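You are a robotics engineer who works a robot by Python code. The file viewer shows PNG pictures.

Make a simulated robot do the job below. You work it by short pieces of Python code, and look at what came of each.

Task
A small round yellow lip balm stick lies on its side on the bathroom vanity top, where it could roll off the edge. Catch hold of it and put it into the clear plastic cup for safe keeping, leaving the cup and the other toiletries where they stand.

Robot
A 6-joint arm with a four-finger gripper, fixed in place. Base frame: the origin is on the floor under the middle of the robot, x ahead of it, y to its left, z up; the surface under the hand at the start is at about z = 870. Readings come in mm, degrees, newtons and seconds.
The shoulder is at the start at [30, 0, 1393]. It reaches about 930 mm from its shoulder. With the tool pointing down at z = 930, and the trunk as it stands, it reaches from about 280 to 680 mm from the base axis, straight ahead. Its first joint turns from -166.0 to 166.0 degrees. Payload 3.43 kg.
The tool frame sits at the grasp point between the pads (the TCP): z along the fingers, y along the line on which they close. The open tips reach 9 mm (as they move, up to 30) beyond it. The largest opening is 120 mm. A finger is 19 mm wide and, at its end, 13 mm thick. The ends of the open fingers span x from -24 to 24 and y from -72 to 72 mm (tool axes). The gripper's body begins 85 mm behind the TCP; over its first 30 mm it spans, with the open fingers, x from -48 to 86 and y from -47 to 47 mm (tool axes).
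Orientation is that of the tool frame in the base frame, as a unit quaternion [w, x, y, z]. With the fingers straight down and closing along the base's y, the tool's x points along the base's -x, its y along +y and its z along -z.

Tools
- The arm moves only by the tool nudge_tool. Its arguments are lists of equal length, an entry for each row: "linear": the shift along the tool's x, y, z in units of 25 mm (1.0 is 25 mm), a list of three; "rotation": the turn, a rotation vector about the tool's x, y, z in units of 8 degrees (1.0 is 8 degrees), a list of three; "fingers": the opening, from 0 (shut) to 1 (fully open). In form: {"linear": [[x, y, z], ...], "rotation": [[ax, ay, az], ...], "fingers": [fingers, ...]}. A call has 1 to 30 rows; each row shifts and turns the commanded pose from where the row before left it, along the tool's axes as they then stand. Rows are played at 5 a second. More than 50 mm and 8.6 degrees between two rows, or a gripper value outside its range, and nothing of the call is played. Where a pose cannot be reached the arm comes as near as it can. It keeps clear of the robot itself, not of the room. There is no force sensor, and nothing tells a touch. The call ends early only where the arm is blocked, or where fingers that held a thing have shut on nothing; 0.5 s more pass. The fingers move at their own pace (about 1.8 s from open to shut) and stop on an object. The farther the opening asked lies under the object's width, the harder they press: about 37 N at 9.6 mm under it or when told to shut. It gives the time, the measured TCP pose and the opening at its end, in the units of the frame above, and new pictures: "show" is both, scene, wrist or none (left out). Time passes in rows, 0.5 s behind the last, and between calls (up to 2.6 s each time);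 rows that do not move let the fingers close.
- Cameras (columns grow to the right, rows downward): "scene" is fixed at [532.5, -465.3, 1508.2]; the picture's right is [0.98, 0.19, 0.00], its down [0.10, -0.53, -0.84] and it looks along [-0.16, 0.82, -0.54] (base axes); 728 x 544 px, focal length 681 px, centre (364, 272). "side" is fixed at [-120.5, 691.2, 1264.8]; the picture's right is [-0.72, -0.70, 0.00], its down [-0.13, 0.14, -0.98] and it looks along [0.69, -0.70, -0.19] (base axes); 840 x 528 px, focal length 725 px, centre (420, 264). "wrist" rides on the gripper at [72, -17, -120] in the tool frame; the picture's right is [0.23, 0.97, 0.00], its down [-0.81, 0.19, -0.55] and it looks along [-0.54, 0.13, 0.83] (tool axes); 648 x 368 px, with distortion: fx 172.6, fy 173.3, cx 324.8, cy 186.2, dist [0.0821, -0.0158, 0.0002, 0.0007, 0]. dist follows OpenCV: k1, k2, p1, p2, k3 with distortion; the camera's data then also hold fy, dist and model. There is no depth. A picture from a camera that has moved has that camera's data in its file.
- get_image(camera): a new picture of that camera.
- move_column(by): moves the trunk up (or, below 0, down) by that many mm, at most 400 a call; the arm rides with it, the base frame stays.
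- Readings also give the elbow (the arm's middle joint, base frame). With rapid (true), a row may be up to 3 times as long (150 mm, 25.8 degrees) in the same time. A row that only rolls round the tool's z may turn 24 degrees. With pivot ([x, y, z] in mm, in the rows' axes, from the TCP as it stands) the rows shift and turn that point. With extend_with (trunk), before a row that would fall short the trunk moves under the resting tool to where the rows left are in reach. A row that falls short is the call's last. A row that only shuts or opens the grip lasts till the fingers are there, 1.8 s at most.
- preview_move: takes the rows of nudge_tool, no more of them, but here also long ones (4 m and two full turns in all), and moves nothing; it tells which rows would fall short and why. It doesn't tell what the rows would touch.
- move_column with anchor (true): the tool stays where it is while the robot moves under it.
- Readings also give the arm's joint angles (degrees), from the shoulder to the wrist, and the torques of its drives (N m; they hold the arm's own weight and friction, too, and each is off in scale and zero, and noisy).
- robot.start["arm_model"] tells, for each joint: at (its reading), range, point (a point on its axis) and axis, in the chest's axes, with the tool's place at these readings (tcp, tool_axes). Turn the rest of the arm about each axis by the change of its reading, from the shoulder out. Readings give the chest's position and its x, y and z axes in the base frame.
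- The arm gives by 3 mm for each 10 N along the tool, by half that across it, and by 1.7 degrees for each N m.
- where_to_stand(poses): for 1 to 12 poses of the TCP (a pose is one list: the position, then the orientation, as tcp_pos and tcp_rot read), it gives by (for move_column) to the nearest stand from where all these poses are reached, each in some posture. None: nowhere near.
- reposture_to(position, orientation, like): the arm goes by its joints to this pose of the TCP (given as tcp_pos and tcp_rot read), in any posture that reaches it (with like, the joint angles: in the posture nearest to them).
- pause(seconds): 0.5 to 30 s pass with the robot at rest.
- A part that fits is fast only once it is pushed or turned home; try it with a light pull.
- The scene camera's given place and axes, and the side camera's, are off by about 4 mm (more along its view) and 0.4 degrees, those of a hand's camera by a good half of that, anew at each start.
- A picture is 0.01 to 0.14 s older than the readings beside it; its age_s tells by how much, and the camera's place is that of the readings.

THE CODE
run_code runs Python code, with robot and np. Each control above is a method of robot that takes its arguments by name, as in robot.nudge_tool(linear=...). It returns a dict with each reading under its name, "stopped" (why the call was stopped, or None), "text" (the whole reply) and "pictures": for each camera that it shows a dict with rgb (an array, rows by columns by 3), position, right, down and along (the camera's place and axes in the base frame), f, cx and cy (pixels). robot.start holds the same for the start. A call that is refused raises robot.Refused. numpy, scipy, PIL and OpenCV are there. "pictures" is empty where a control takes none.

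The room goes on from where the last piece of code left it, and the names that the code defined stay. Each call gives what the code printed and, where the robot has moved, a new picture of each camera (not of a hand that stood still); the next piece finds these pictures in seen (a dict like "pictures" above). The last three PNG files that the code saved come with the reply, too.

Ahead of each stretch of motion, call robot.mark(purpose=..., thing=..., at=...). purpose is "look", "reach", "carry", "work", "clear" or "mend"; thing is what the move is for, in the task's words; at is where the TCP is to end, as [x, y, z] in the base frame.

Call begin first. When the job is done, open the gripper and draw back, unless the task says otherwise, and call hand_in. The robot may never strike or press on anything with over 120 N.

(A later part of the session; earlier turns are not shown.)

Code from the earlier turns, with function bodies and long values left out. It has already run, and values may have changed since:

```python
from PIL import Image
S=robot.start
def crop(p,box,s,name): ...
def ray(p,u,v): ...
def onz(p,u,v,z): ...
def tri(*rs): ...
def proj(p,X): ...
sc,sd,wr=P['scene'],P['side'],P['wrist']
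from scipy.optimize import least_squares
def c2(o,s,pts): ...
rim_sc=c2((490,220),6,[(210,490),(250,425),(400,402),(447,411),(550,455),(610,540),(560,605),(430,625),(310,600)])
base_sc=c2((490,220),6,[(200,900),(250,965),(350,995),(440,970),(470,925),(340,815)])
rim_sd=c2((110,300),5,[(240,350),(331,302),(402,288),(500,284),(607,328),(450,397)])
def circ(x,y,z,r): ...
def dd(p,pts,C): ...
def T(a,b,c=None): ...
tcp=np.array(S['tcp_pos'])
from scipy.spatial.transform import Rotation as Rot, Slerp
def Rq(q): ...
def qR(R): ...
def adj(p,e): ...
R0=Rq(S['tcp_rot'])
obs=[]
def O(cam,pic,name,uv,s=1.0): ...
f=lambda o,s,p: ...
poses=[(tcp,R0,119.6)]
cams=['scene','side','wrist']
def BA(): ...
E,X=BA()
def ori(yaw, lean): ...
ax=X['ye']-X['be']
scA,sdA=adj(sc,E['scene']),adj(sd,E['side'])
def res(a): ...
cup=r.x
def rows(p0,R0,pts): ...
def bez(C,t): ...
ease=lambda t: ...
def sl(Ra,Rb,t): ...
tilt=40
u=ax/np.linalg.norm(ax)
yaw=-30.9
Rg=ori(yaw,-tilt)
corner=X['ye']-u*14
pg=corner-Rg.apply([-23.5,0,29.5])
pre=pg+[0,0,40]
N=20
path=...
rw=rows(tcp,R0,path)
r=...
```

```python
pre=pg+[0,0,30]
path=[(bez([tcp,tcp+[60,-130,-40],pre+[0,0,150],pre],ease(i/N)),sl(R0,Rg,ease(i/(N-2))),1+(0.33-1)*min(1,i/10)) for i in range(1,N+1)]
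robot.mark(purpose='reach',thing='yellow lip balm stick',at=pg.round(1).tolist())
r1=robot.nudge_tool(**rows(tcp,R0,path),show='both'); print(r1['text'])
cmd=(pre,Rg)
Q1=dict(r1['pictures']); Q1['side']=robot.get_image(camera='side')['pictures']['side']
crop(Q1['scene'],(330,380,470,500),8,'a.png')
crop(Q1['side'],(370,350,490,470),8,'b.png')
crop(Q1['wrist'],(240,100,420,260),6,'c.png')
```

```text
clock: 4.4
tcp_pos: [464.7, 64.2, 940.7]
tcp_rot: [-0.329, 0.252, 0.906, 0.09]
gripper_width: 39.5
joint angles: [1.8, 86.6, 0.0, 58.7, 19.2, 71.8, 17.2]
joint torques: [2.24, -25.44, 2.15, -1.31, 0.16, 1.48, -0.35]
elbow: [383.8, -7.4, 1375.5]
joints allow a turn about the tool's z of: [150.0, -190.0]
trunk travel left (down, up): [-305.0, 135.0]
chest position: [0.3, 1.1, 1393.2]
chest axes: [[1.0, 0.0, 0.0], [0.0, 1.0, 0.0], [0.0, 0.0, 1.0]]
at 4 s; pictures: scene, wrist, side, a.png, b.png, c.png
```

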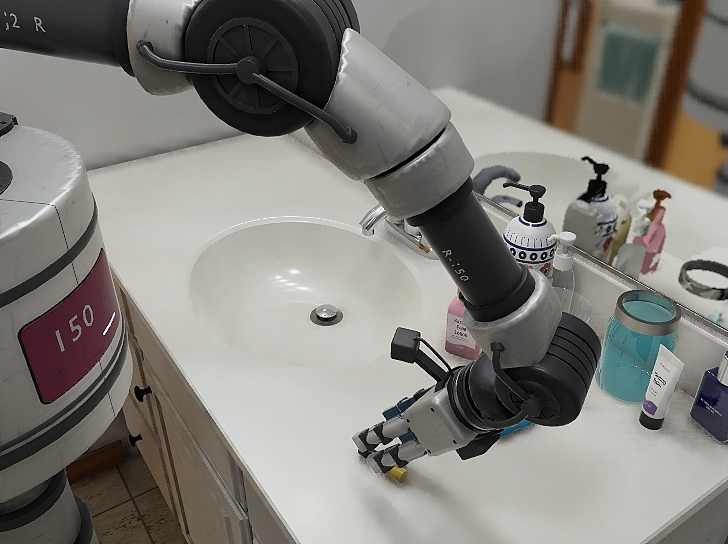

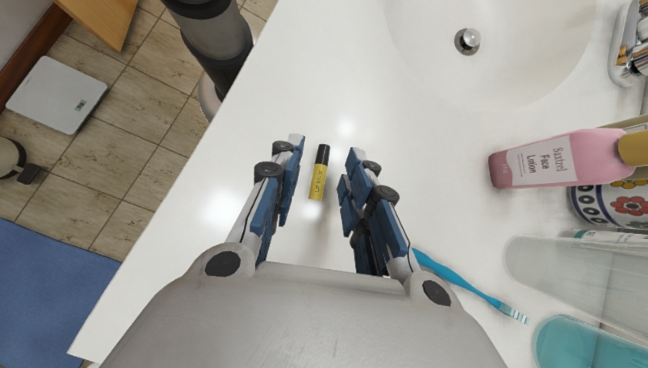

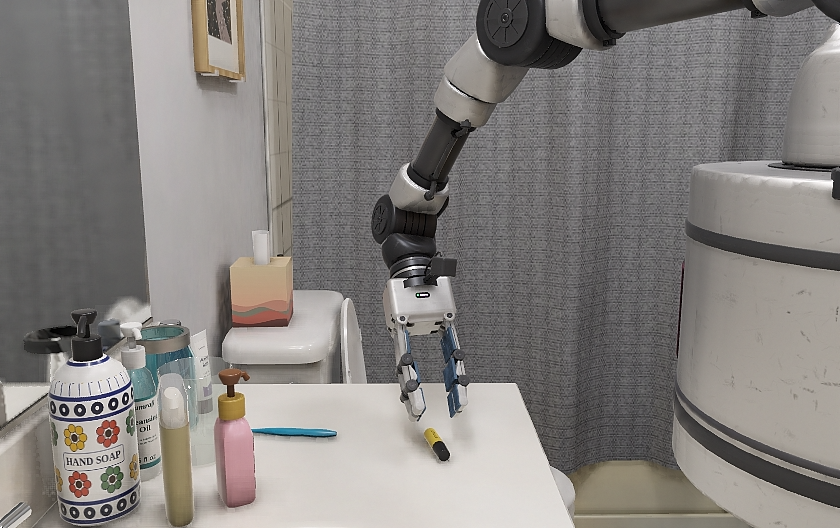

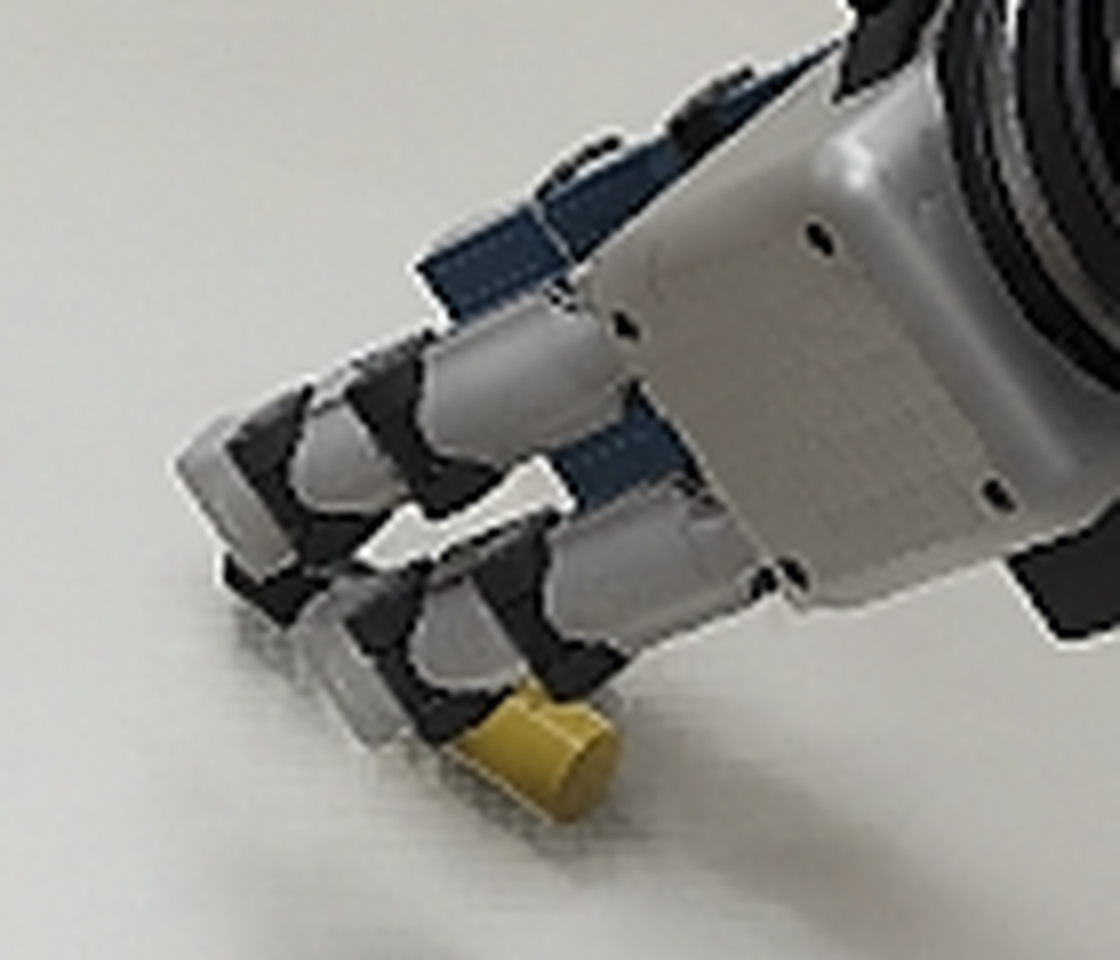

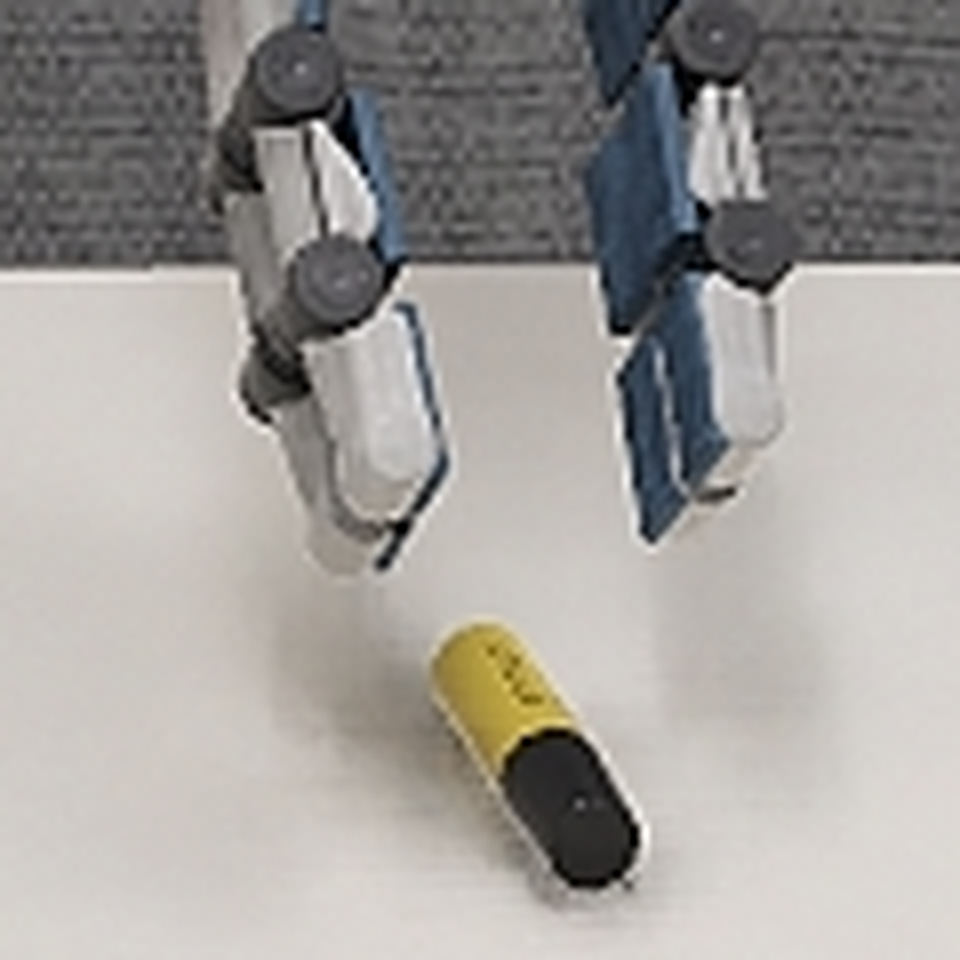

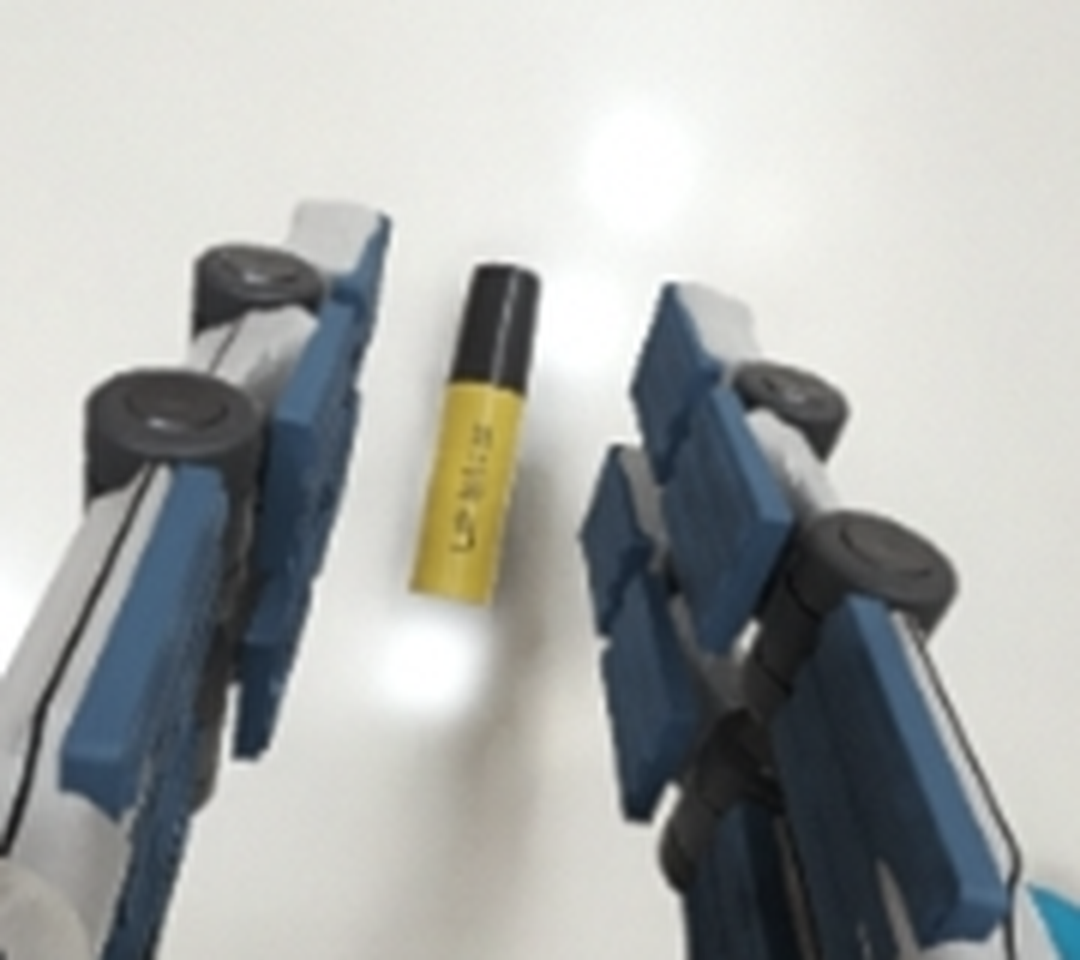

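```python
rr=robot.get_image(camera='wrist'); print(rr['text']); w1=rr['pictures']['wrist']; print(w1['position'],Q1['wrist']['position'])
poses.append((np.array(r1['tcp_pos']),Rq(r1['tcp_rot']),39.5))
W=Q1['wrist']
for (sx,sy),p in {(1,-1):(724,442),(-1,-1):(645,543),(1,1):(449,464),(-1,1):(386,572)}.items(): O('side',sd,('f',1,sx,sy),f((370,350),8,p),.6)
for (sx,sy),p in {(1,-1):(391,216),(1,1):(667,283),(-1,1):(582,537)}.items(): O('wrist',W,('f',1,sx,sy),f((240,100),6,p),.6)
O('scene',sc,('f',1,1,1),f((330,380),8,(416,268)),.6)
O('wrist',W,'ye',f((240,100),6,(450,595)),.6);O('wrist',W,'be',f((240,100),6,(507,274)),.7)
O('wrist',W,'drain',(468,36),1.5);O('wrist',W,'corner',(68,352),1.5)
E,X=BA()
t1,R1,_=poses[1]
for k in('ye','be'): print(k,R1.inv().apply(X[k]-t1).round(1))
print('cmd err',t1-pre,np.degrees((Rg.inv()*R1).as_rotvec()))
WA=adj(W,E['wrist'])
print('dia',np.linalg.norm(onz(WA,*f((240,100),6,(412,590)),877)-onz(WA,*f((240,100),6,(490,602)),877)))
```

```text
taken
[ 475.8   38.4 1078.2] [ 475.8   38.4 1078.2]
scene [ 1.95  1.45  4.64 -0.46 -0.06  0.16]
side [ 0.19  0.7   5.93  0.08  0.01 -0.08]
wrist [ 1.63 -1.97  0.88 -0.16  0.22 -0.  ]
hx 23.533672520108276 dy 1.0237767532208417 ext [ 8.73451071 28.82133962] [0.62547579 0.99329808]
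be [421.3  92.4 879. ] [0.8 0.8 1.1]
corner [ 522.7 -182.6  870.7] [1.5 2.2 1.6]
drain [274.1 499.3 765.4] [2.3 5.4 4.3]
jar [ 750.   277.6 1000.6] [1.7 2.3 2.2]
oil [ 649.   356.6 1047. ] [1.5 1.4 1.4]
pink [ 528.   308.9 1010.5] [1.3 1.2 1.3]
soap [ 606.3  420.5 1081. ] [1.5 1.3 1.4]
tb [565.3 138.8 876.3] [1.2 1.2 1.5]
ye [476.5  59.5 879. ] [0.7 0.7 1.1]
rms 0.5032231648930857 []
ye [-49.2   2.2  39.3]
be [ 0.1  2.  80.5]
cmd err [-0.4222403  -0.81052127  1.4961801 ] [ 0.03631998 -0.12788269  0.20065384]
dia 15.327470240407404
at 4 s; pictures: none, as the robot has not moved
```

```python
pg=pre+Rg.apply([0,2,0])+[0,0,-31]
path=[(pre+(pg-pre)*s,Rg,g) for s,g in [(.15,.33),(.45,.30),(.75,.27),(.93,.24),(1,.21),(1,0.03)]]
robot.mark(purpose='reach',thing='yellow lip balm stick',at=pg.round(1).tolist())
r2=robot.nudge_tool(**rows(*cmd,path),show='both'); print(r2['text']); cmd=(pg,Rg)
Q2=dict(r2['pictures']); Q2['side']=robot.get_image(camera='side')['pictures']['side']
crop(Q2['side'],(370,360,490,480),8,'b.png')
crop(Q2['wrist'],(240,100,420,260),6,'c.png')
```

```text
clock: 6.4
tcp_pos: [466.3, 66.8, 908.6]
tcp_rot: [-0.331, 0.252, 0.905, 0.089]
gripper_width: 17.9
joint angles: [1.5, 92.5, 0.0, 51.4, 19.2, 73.3, 17.8]
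joint torques: [2.1, -25.4, 2.21, -1.97, 0.17, 1.5, -0.27]
elbow: [381.8, -11.3, 1340.6]
joints allow a turn about the tool's z of: [150.0, -190.0]
trunk travel left (down, up): [-305.0, 135.0]
chest position: [0.3, 1.0, 1393.2]
chest axes: [[1.0, 0.0, 0.0], [0.0, 1.0, 0.0], [0.0, 0.0, 1.0]]
at 6 s; pictures: scene, wrist, side, b.png, c.png
```

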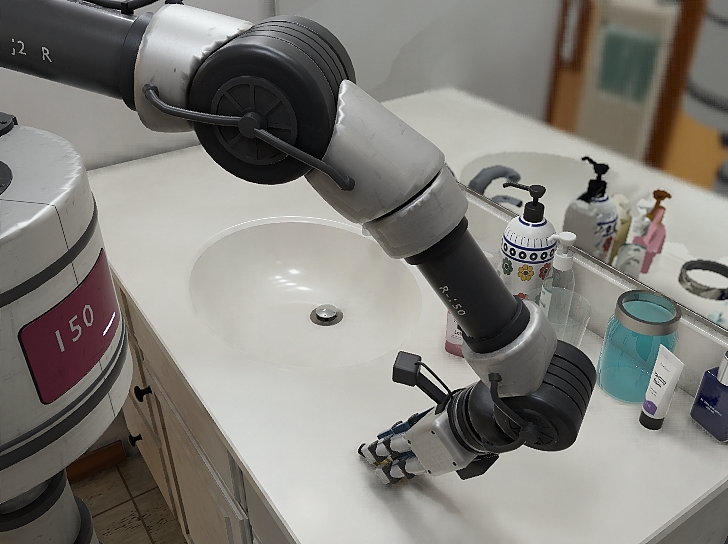

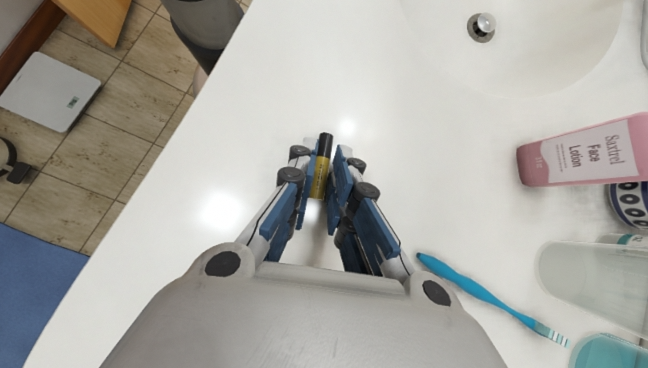

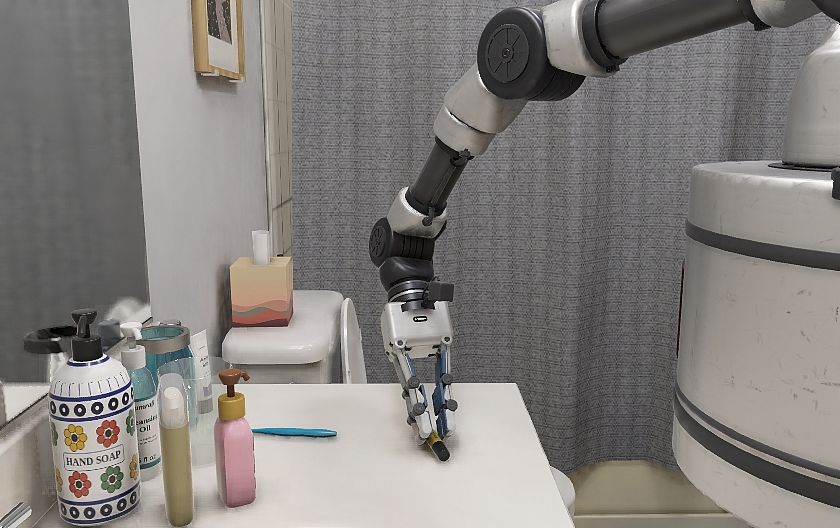

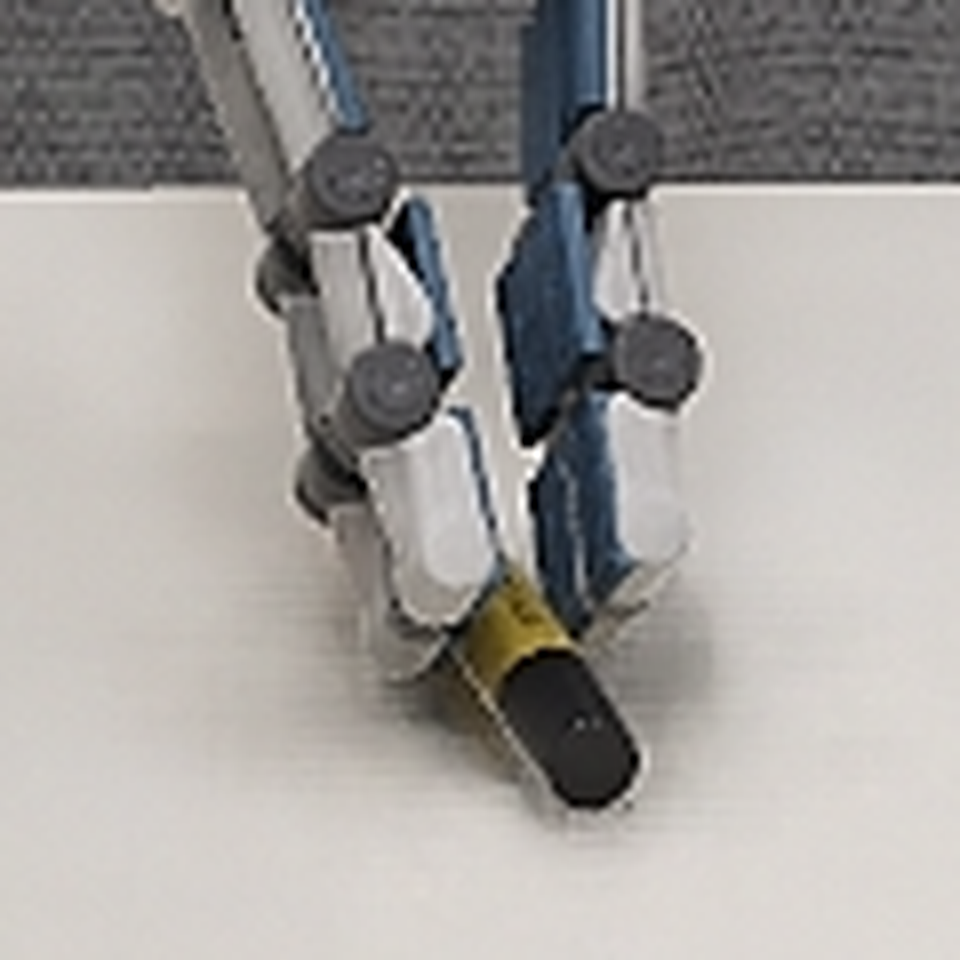

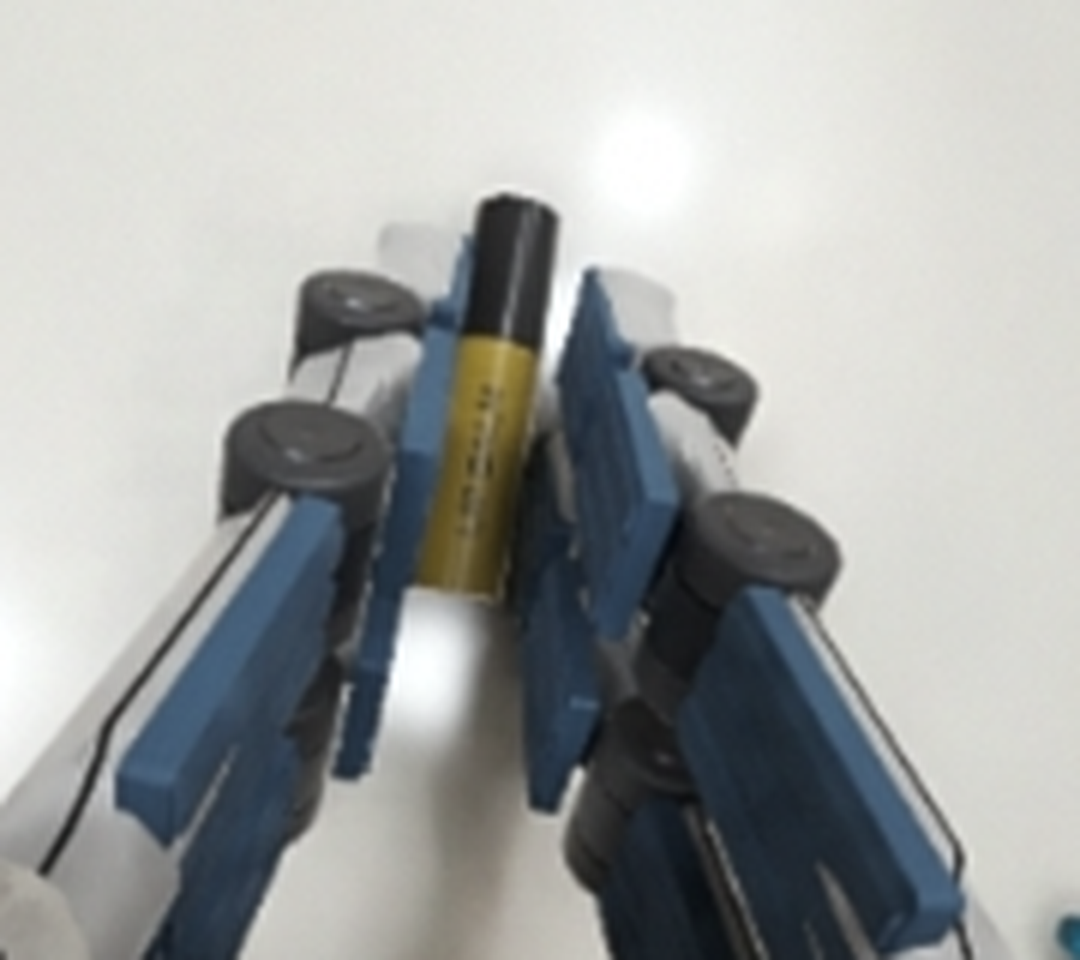

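```python
rr=robot.get_image(camera='wrist'); print({k:v for k,v in rr.items() if k!='pictures'})
ims=[robot.get_image(camera='wrist')['pictures']['wrist'] for i in range(3)]
w2=dict(ims[0]); w2['rgb']=(255*(np.mean([i['rgb'] for i in ims],0)/255)**.65).astype(np.uint8)
crop(w2,(290,125,360,215),12,'c.png')
WA=adj(w2,E['wrist']); t2,R2=np.array(r2['tcp_pos']),Rq(r2['tcp_rot'])
for sx in(1,-1):
  for sy in (1,-1): print(sx,sy,((proj(WA,t2+R2.apply([23.5*sx,9*sy,29]))-[290,125]+.5)*12).round())
print('dia',np.linalg.norm(onz(WA,*f((240,100),6,(460,338)),879)-onz(WA,*f((240,100),6,(541,352)),879)))
```

```text
{'stopped': None, 'text': 'taken', 'taken': ''}
1 1 [[571. 222.]]
1 -1 [[330. 165.]]
-1 1 [[422. 743.]]
-1 -1 [[215. 703.]]
dia 13.70251189308694
at 6 s; pictures: c.png
```

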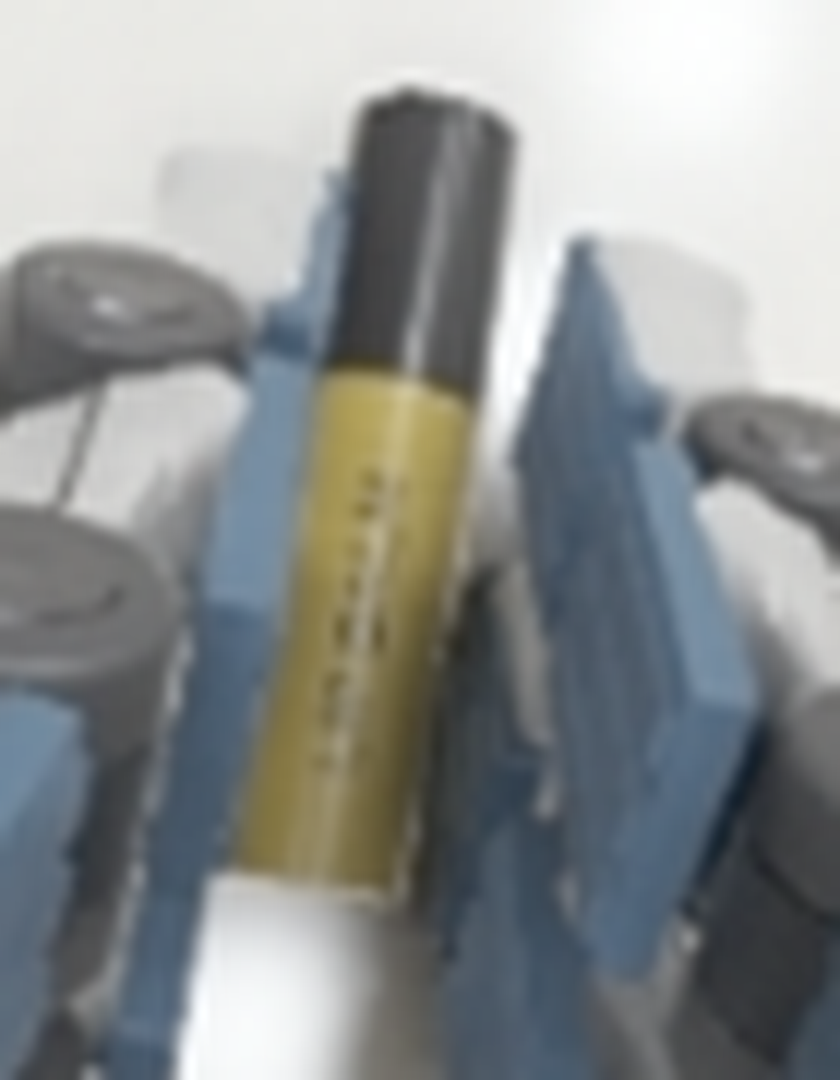

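```python
print(robot.pause(seconds=0.5)['text'])
scA,sdA=adj(sc,E['scene']),adj(sd,E['side'])
def res(a):
    x,y,z,r,rb=a
    return np.r_[dd(scA,rim_sc,circ(x,y,z,r)),dd(sdA,rim_sd,circ(x,y,z,r)),dd(scA,base_sc,circ(x,y,871.3,rb))]
r=least_squares(res,cup,diff_step=1e-4); print(r.x,r.fun.round(1)); cup=r.x
from PIL import ImageDraw
def over(p,curves,box,s,name):
    im=Image.fromarray(p['rgb']).crop(box); im=im.resize((im.width*s,im.height*s),Image.LANCZOS); d=ImageDraw.Draw(im)
    for C in curves:
        for x,y in (proj(p,C)-box[:2]+.5)*s: d.ellipse([x-1.5,y-1.5,x+1.5,y+1.5],fill='red')
    im.save(name)
over(adj(W,E['wrist']),[circ(*cup[:4])[::12],circ(cup[0],cup[1],871.3,cup[4])[::12]],(470,190,648,368),6,'a.png')
bt={k:R2.inv().apply(X[k]-t2) for k in('ye','be')}; print(bt)
```

```text
clock: 6.9
tcp_pos: [466.3, 66.8, 908.6]
tcp_rot: [-0.331, 0.252, 0.905, 0.089]
gripper_width: 17.9
joint angles: [1.5, 92.5, 0.0, 51.5, 19.2, 73.3, 17.8]
joint torques: [1.97, -25.07, 1.94, -1.89, 0.14, 1.53, -0.19]
elbow: [381.8, -11.3, 1340.6]
trunk travel left (down, up): [-305.0, 135.0]
chest position: [0.3, 1.0, 1393.2]
chest axes: [[1.0, 0.0, 0.0], [0.0, 1.0, 0.0], [0.0, 0.0, 1.0]]
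[642.49238189 287.06027183 982.24924108  41.77405969  31.24542147] [0.1 0.2 0.1 0.1 0.  0.5 0.1 0.5 0.2 0.  0.1 0.1 0.1 0.4 0.5 0.3 0.8 0.7
 0.3 0.3 0.3]
{'ye': array([-28.62413023,  -0.85563304,  14.59088556]), 'be': array([20.50998947, -1.03319656, 56.01297583])}
at 7 s; pictures: scene, wrist, side, a.png
```

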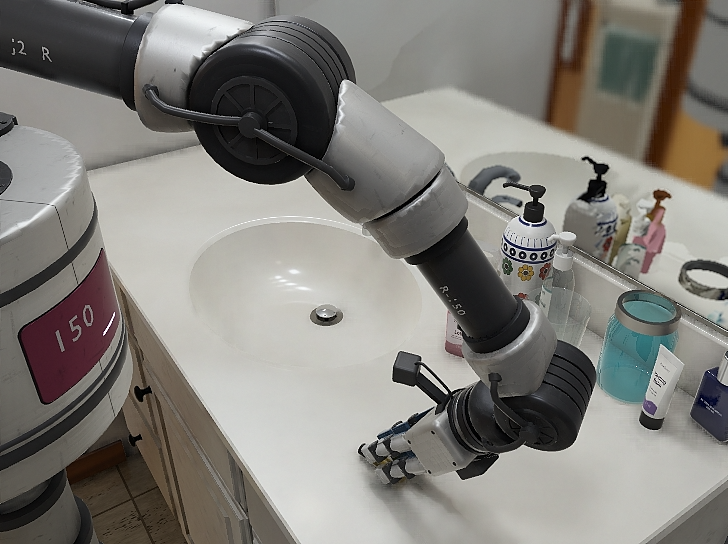

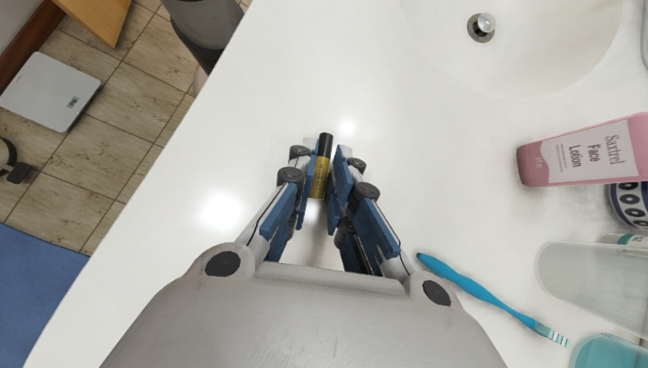

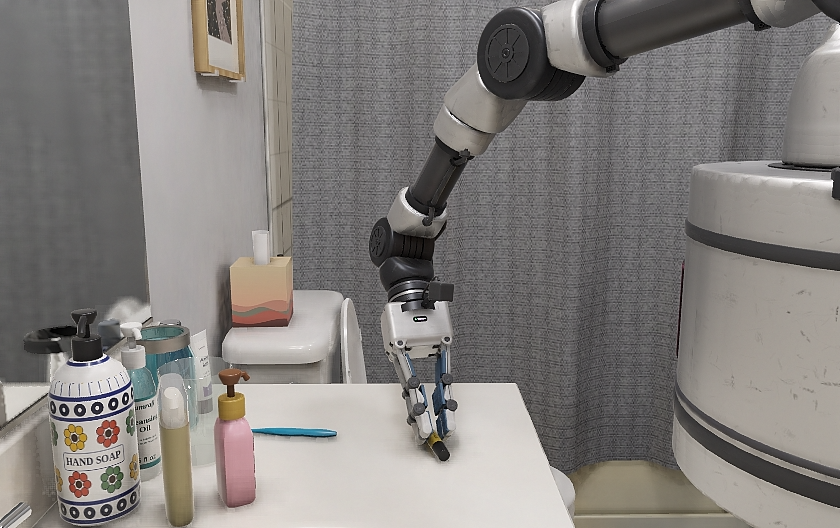

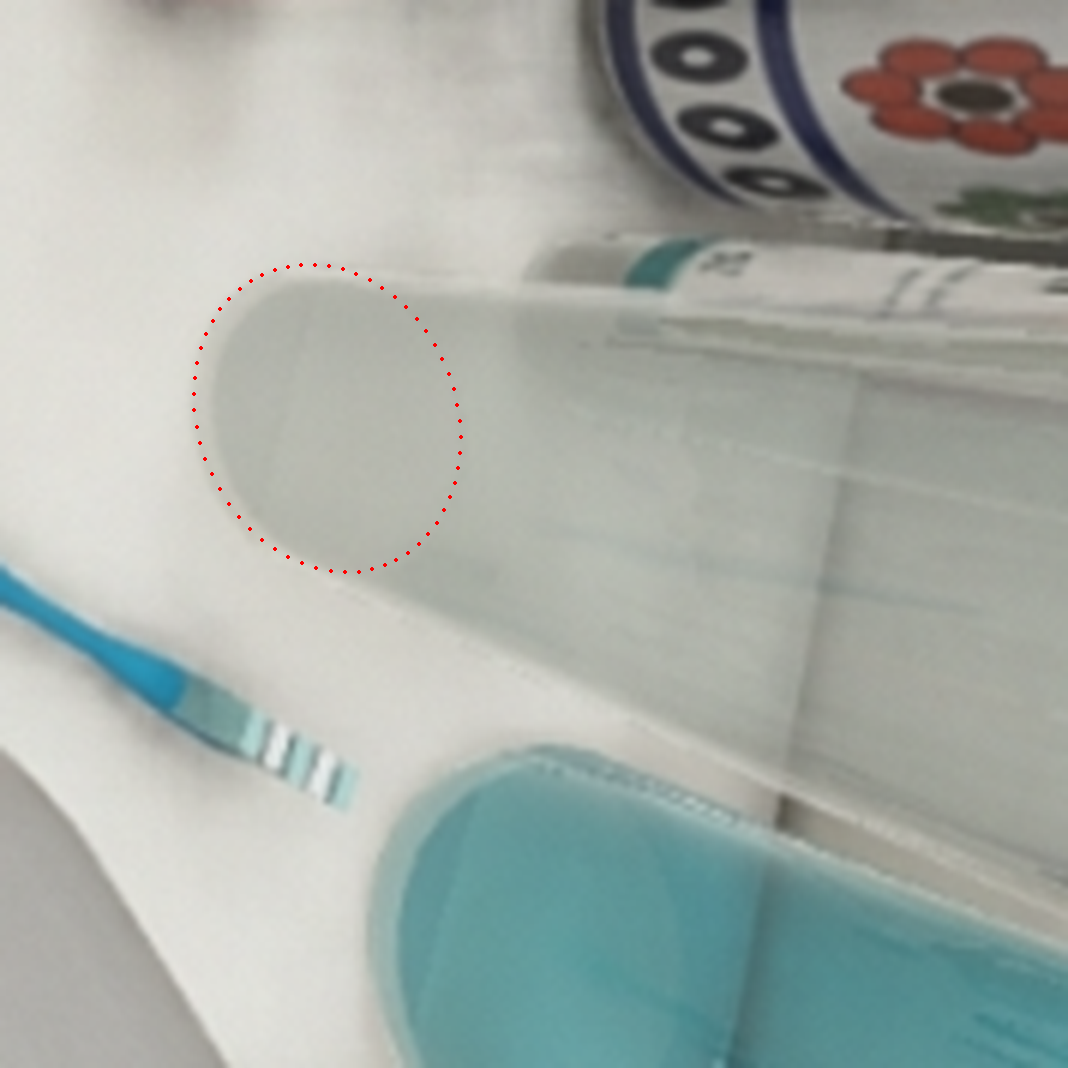

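```python
Rc=ori(45,14)
tipc=np.array([cup[0],cup[1],cup[2]-22])+np.array([1,1,0])*.707*2
pc=tipc-Rc.apply([0,0,29]); hov=pc+[0,0,78]; print(pc,hov)
up=pg+[0,0,35]
robot.mark(purpose='carry',thing='yellow lip balm stick',at=pc.round(1).tolist())
r3=robot.nudge_tool(**rows(*cmd,[(pg+(up-pg)*s,Rg,.03) for s in(.12,.35,.67,1)]),show='wrist'); print(r3['text']); cmd=(up,Rg)
crop(r3['pictures']['wrist'],(240,100,420,260),6,'c.png')
crop(robot.get_image(camera='side')['pictures']['side'],(370,360,490,480),8,'b.png')
```

```text
[638.94550812 283.51339805 988.38781714] [ 638.94550812  283.51339805 1066.38781714]
clock: 8.1
tcp_pos: [464.4, 66.5, 944.4]
tcp_rot: [-0.331, 0.252, 0.905, 0.089]
gripper_width: 17.9
joint angles: [1.5, 86.1, 0.0, 58.9, 19.3, 72.3, 17.5]
joint torques: [2.06, -24.74, 2.14, -1.46, 0.06, 1.58, -0.2]
elbow: [382.3, -8.2, 1377.7]
joints allow a turn about the tool's z of: [150.0, -190.0]
trunk travel left (down, up): [-305.0, 135.0]
chest position: [0.1, 1.0, 1393.2]
chest axes: [[1.0, 0.0, 0.0001], [0.0, 1.0, 0.0], [-0.0001, 0.0, 1.0]]
at 8 s; pictures: scene, wrist, side, c.png, b.png
```

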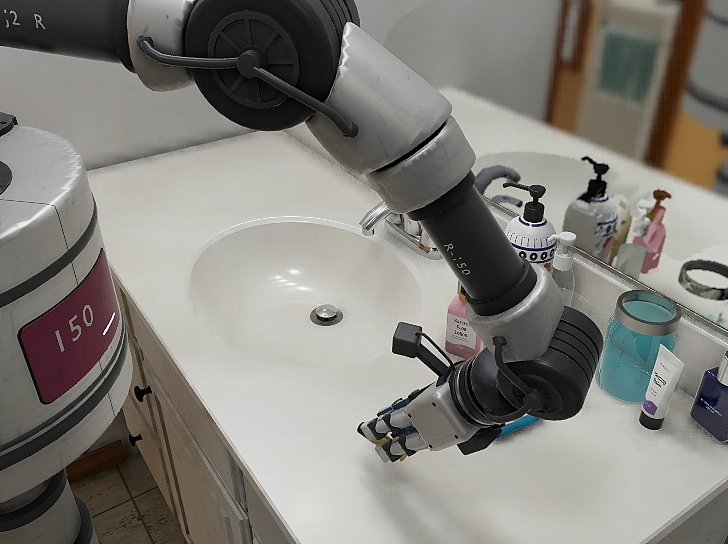

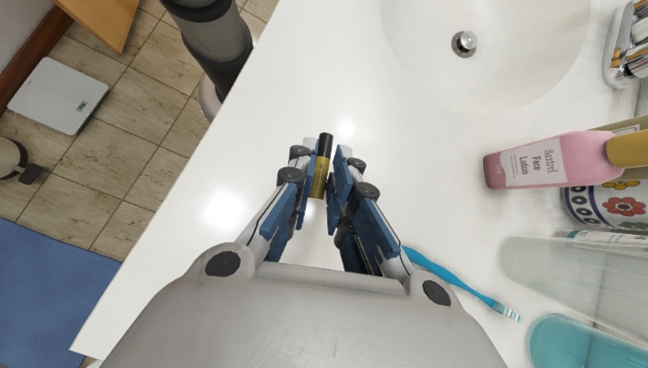

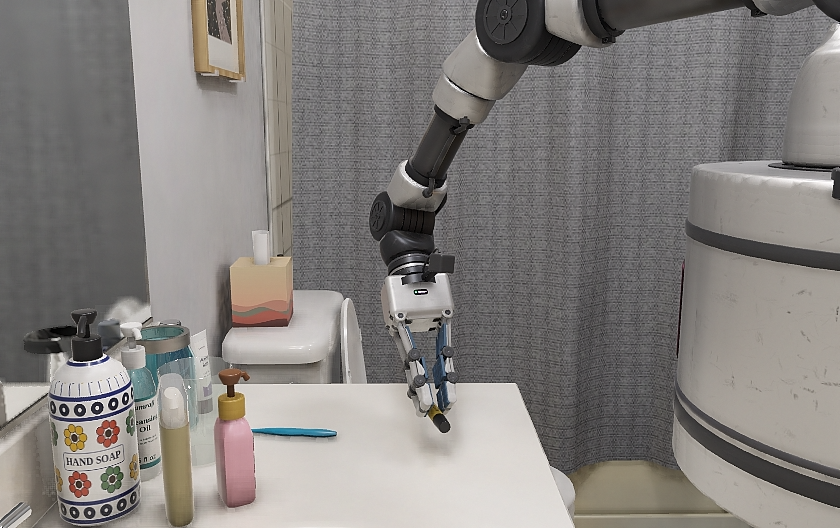

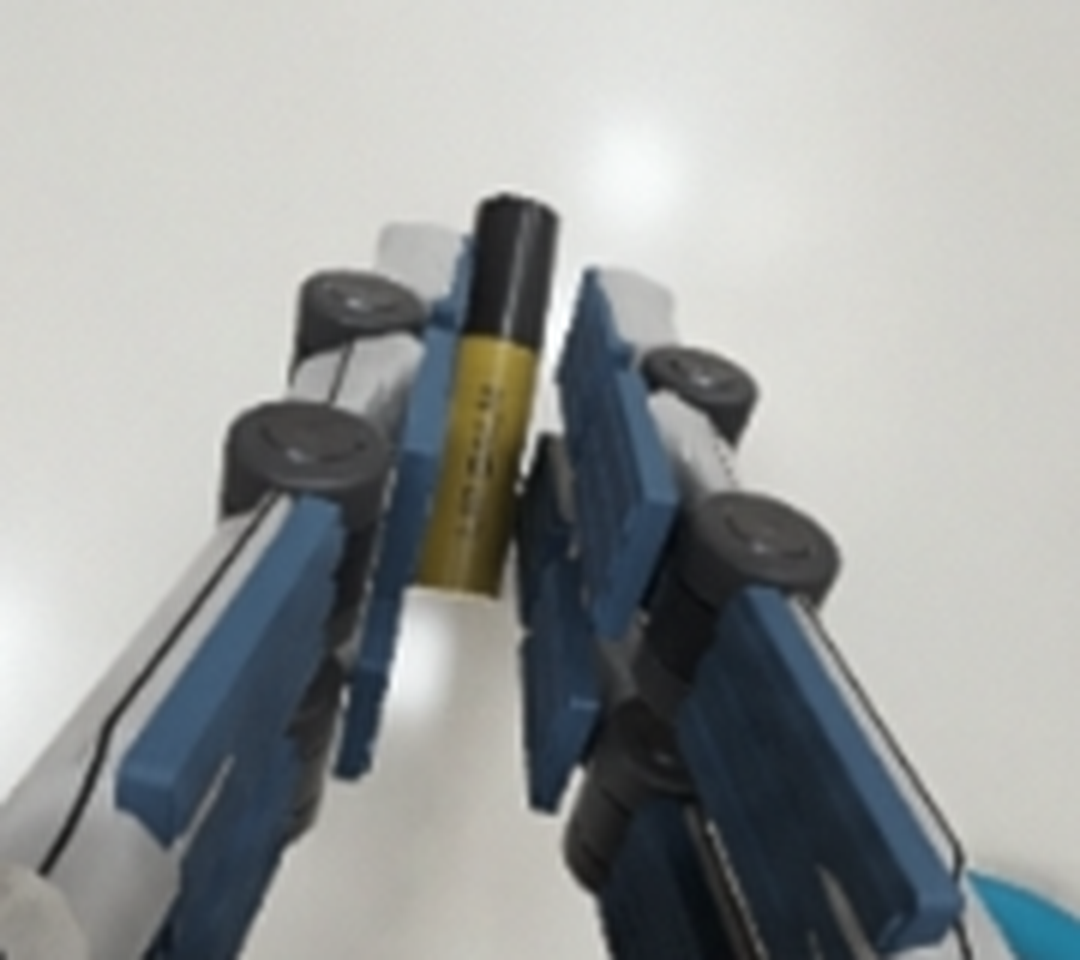

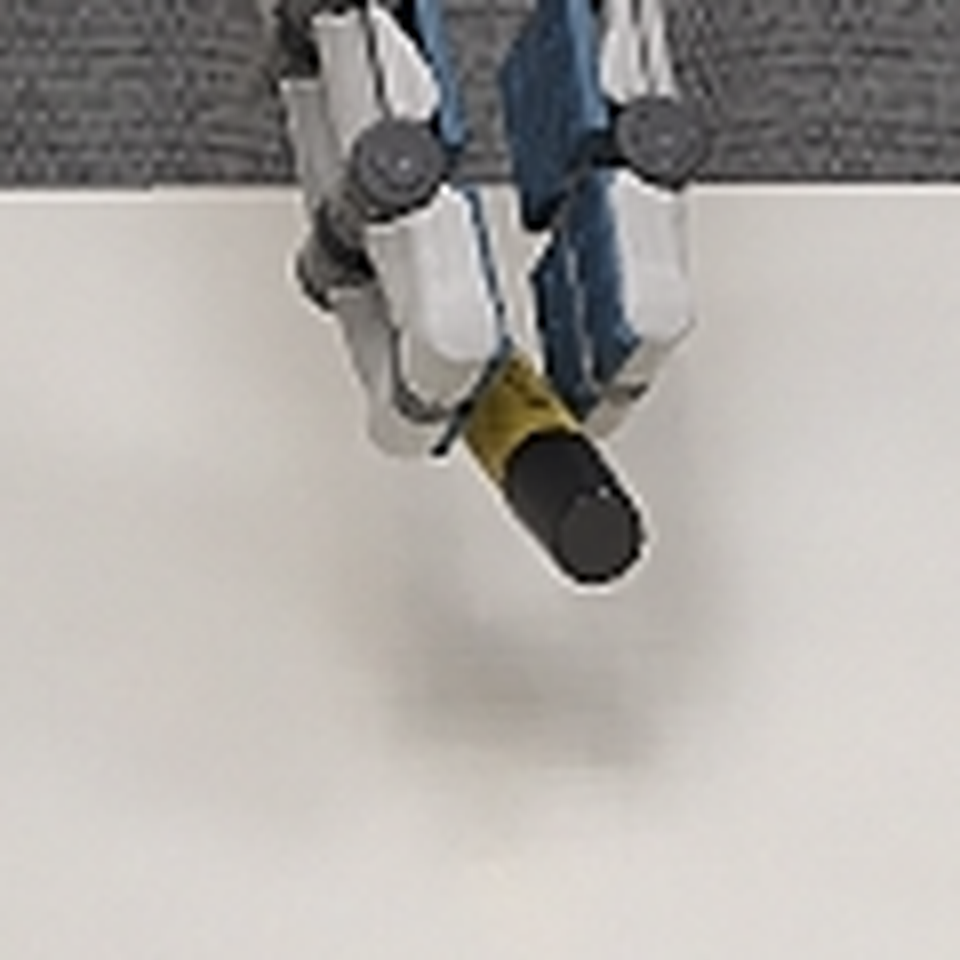

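```python
N=22
C=[up,up+[10,15,130],hov+[-55,-85,55],hov]
path=[(bez(C,ease(i/N)),sl(Rg,Rc,ease(i/N)),.03) for i in range(1,N+1)]
rw=rows(*cmd,path); print(np.linalg.norm(rw['linear'],axis=1).max()*25,np.linalg.norm(rw['rotation'],axis=1).max()*8)
pv=robot.preview_move(**rw)['text']; print(pv)
low=[(p+R.apply(bt['be'])) for p,R,g in path]
print([(int(np.hypot(*(l[:2]-cup[:2]))),int(l[2])) for l in low])
if pv.startswith('every row'):
    robot.mark(purpose='carry',thing='yellow lip balm stick',at=pc.round(1).tolist())
    r4=robot.nudge_tool(**rw,show='both'); print(r4['text']); cmd=(hov,Rc)
    Q4={k:robot.get_image(camera=k)['pictures'][k] for k in cams}
    cv=[circ(*cup[:4])[::15],circ(cup[0],cup[1],871.3,cup[4])[::15]]
    over(adj(Q4['wrist'],E['wrist']),cv,(240,110,420,290),6,'a.png')
    over(adj(Q4['scene'],E['scene']),cv,(470,170,660,400),5,'b.png')
    over(adj(Q4['side'],E['side']),cv,(110,250,280,480),5,'c.png')
```

```text
25.04191291262413 6.455960363697621
every row is in reach
[(294, 915), (294, 920), (292, 928), (290, 939), (286, 952), (278, 966), (268, 980), (254, 993), (237, 1006), (217, 1016), (194, 1024), (170, 1030), (144, 1033), (119, 1033), (96, 1031), (74, 1028), (55, 1023), (39, 1018), (27, 1014), (18, 1010), (13, 1007), (11, 1007)]
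clock: 12.8
tcp_pos: [636.8, 282.4, 1065.7]
tcp_rot: [0.112, -0.379, 0.918, 0.044]
gripper_width: 17.9
joint angles: [-23.1, 68.1, 0.0, 62.2, 8.2, 36.9, -27.7]
joint torques: [2.01, -27.61, 2.17, -5.12, -0.22, -0.39, -0.13]
elbow: [345.3, 132.6, 1492.1]
joints allow a turn about the tool's z of: [200.0, -140.0]
trunk travel left (down, up): [-305.0, 135.0]
chest position: [0.1, 1.0, 1393.2]
chest axes: [[1.0, 0.0, 0.0001], [0.0, 1.0, 0.0], [-0.0001, 0.0, 1.0]]
at 13 s; pictures: scene, wrist, side, a.png, b.png, c.png
```

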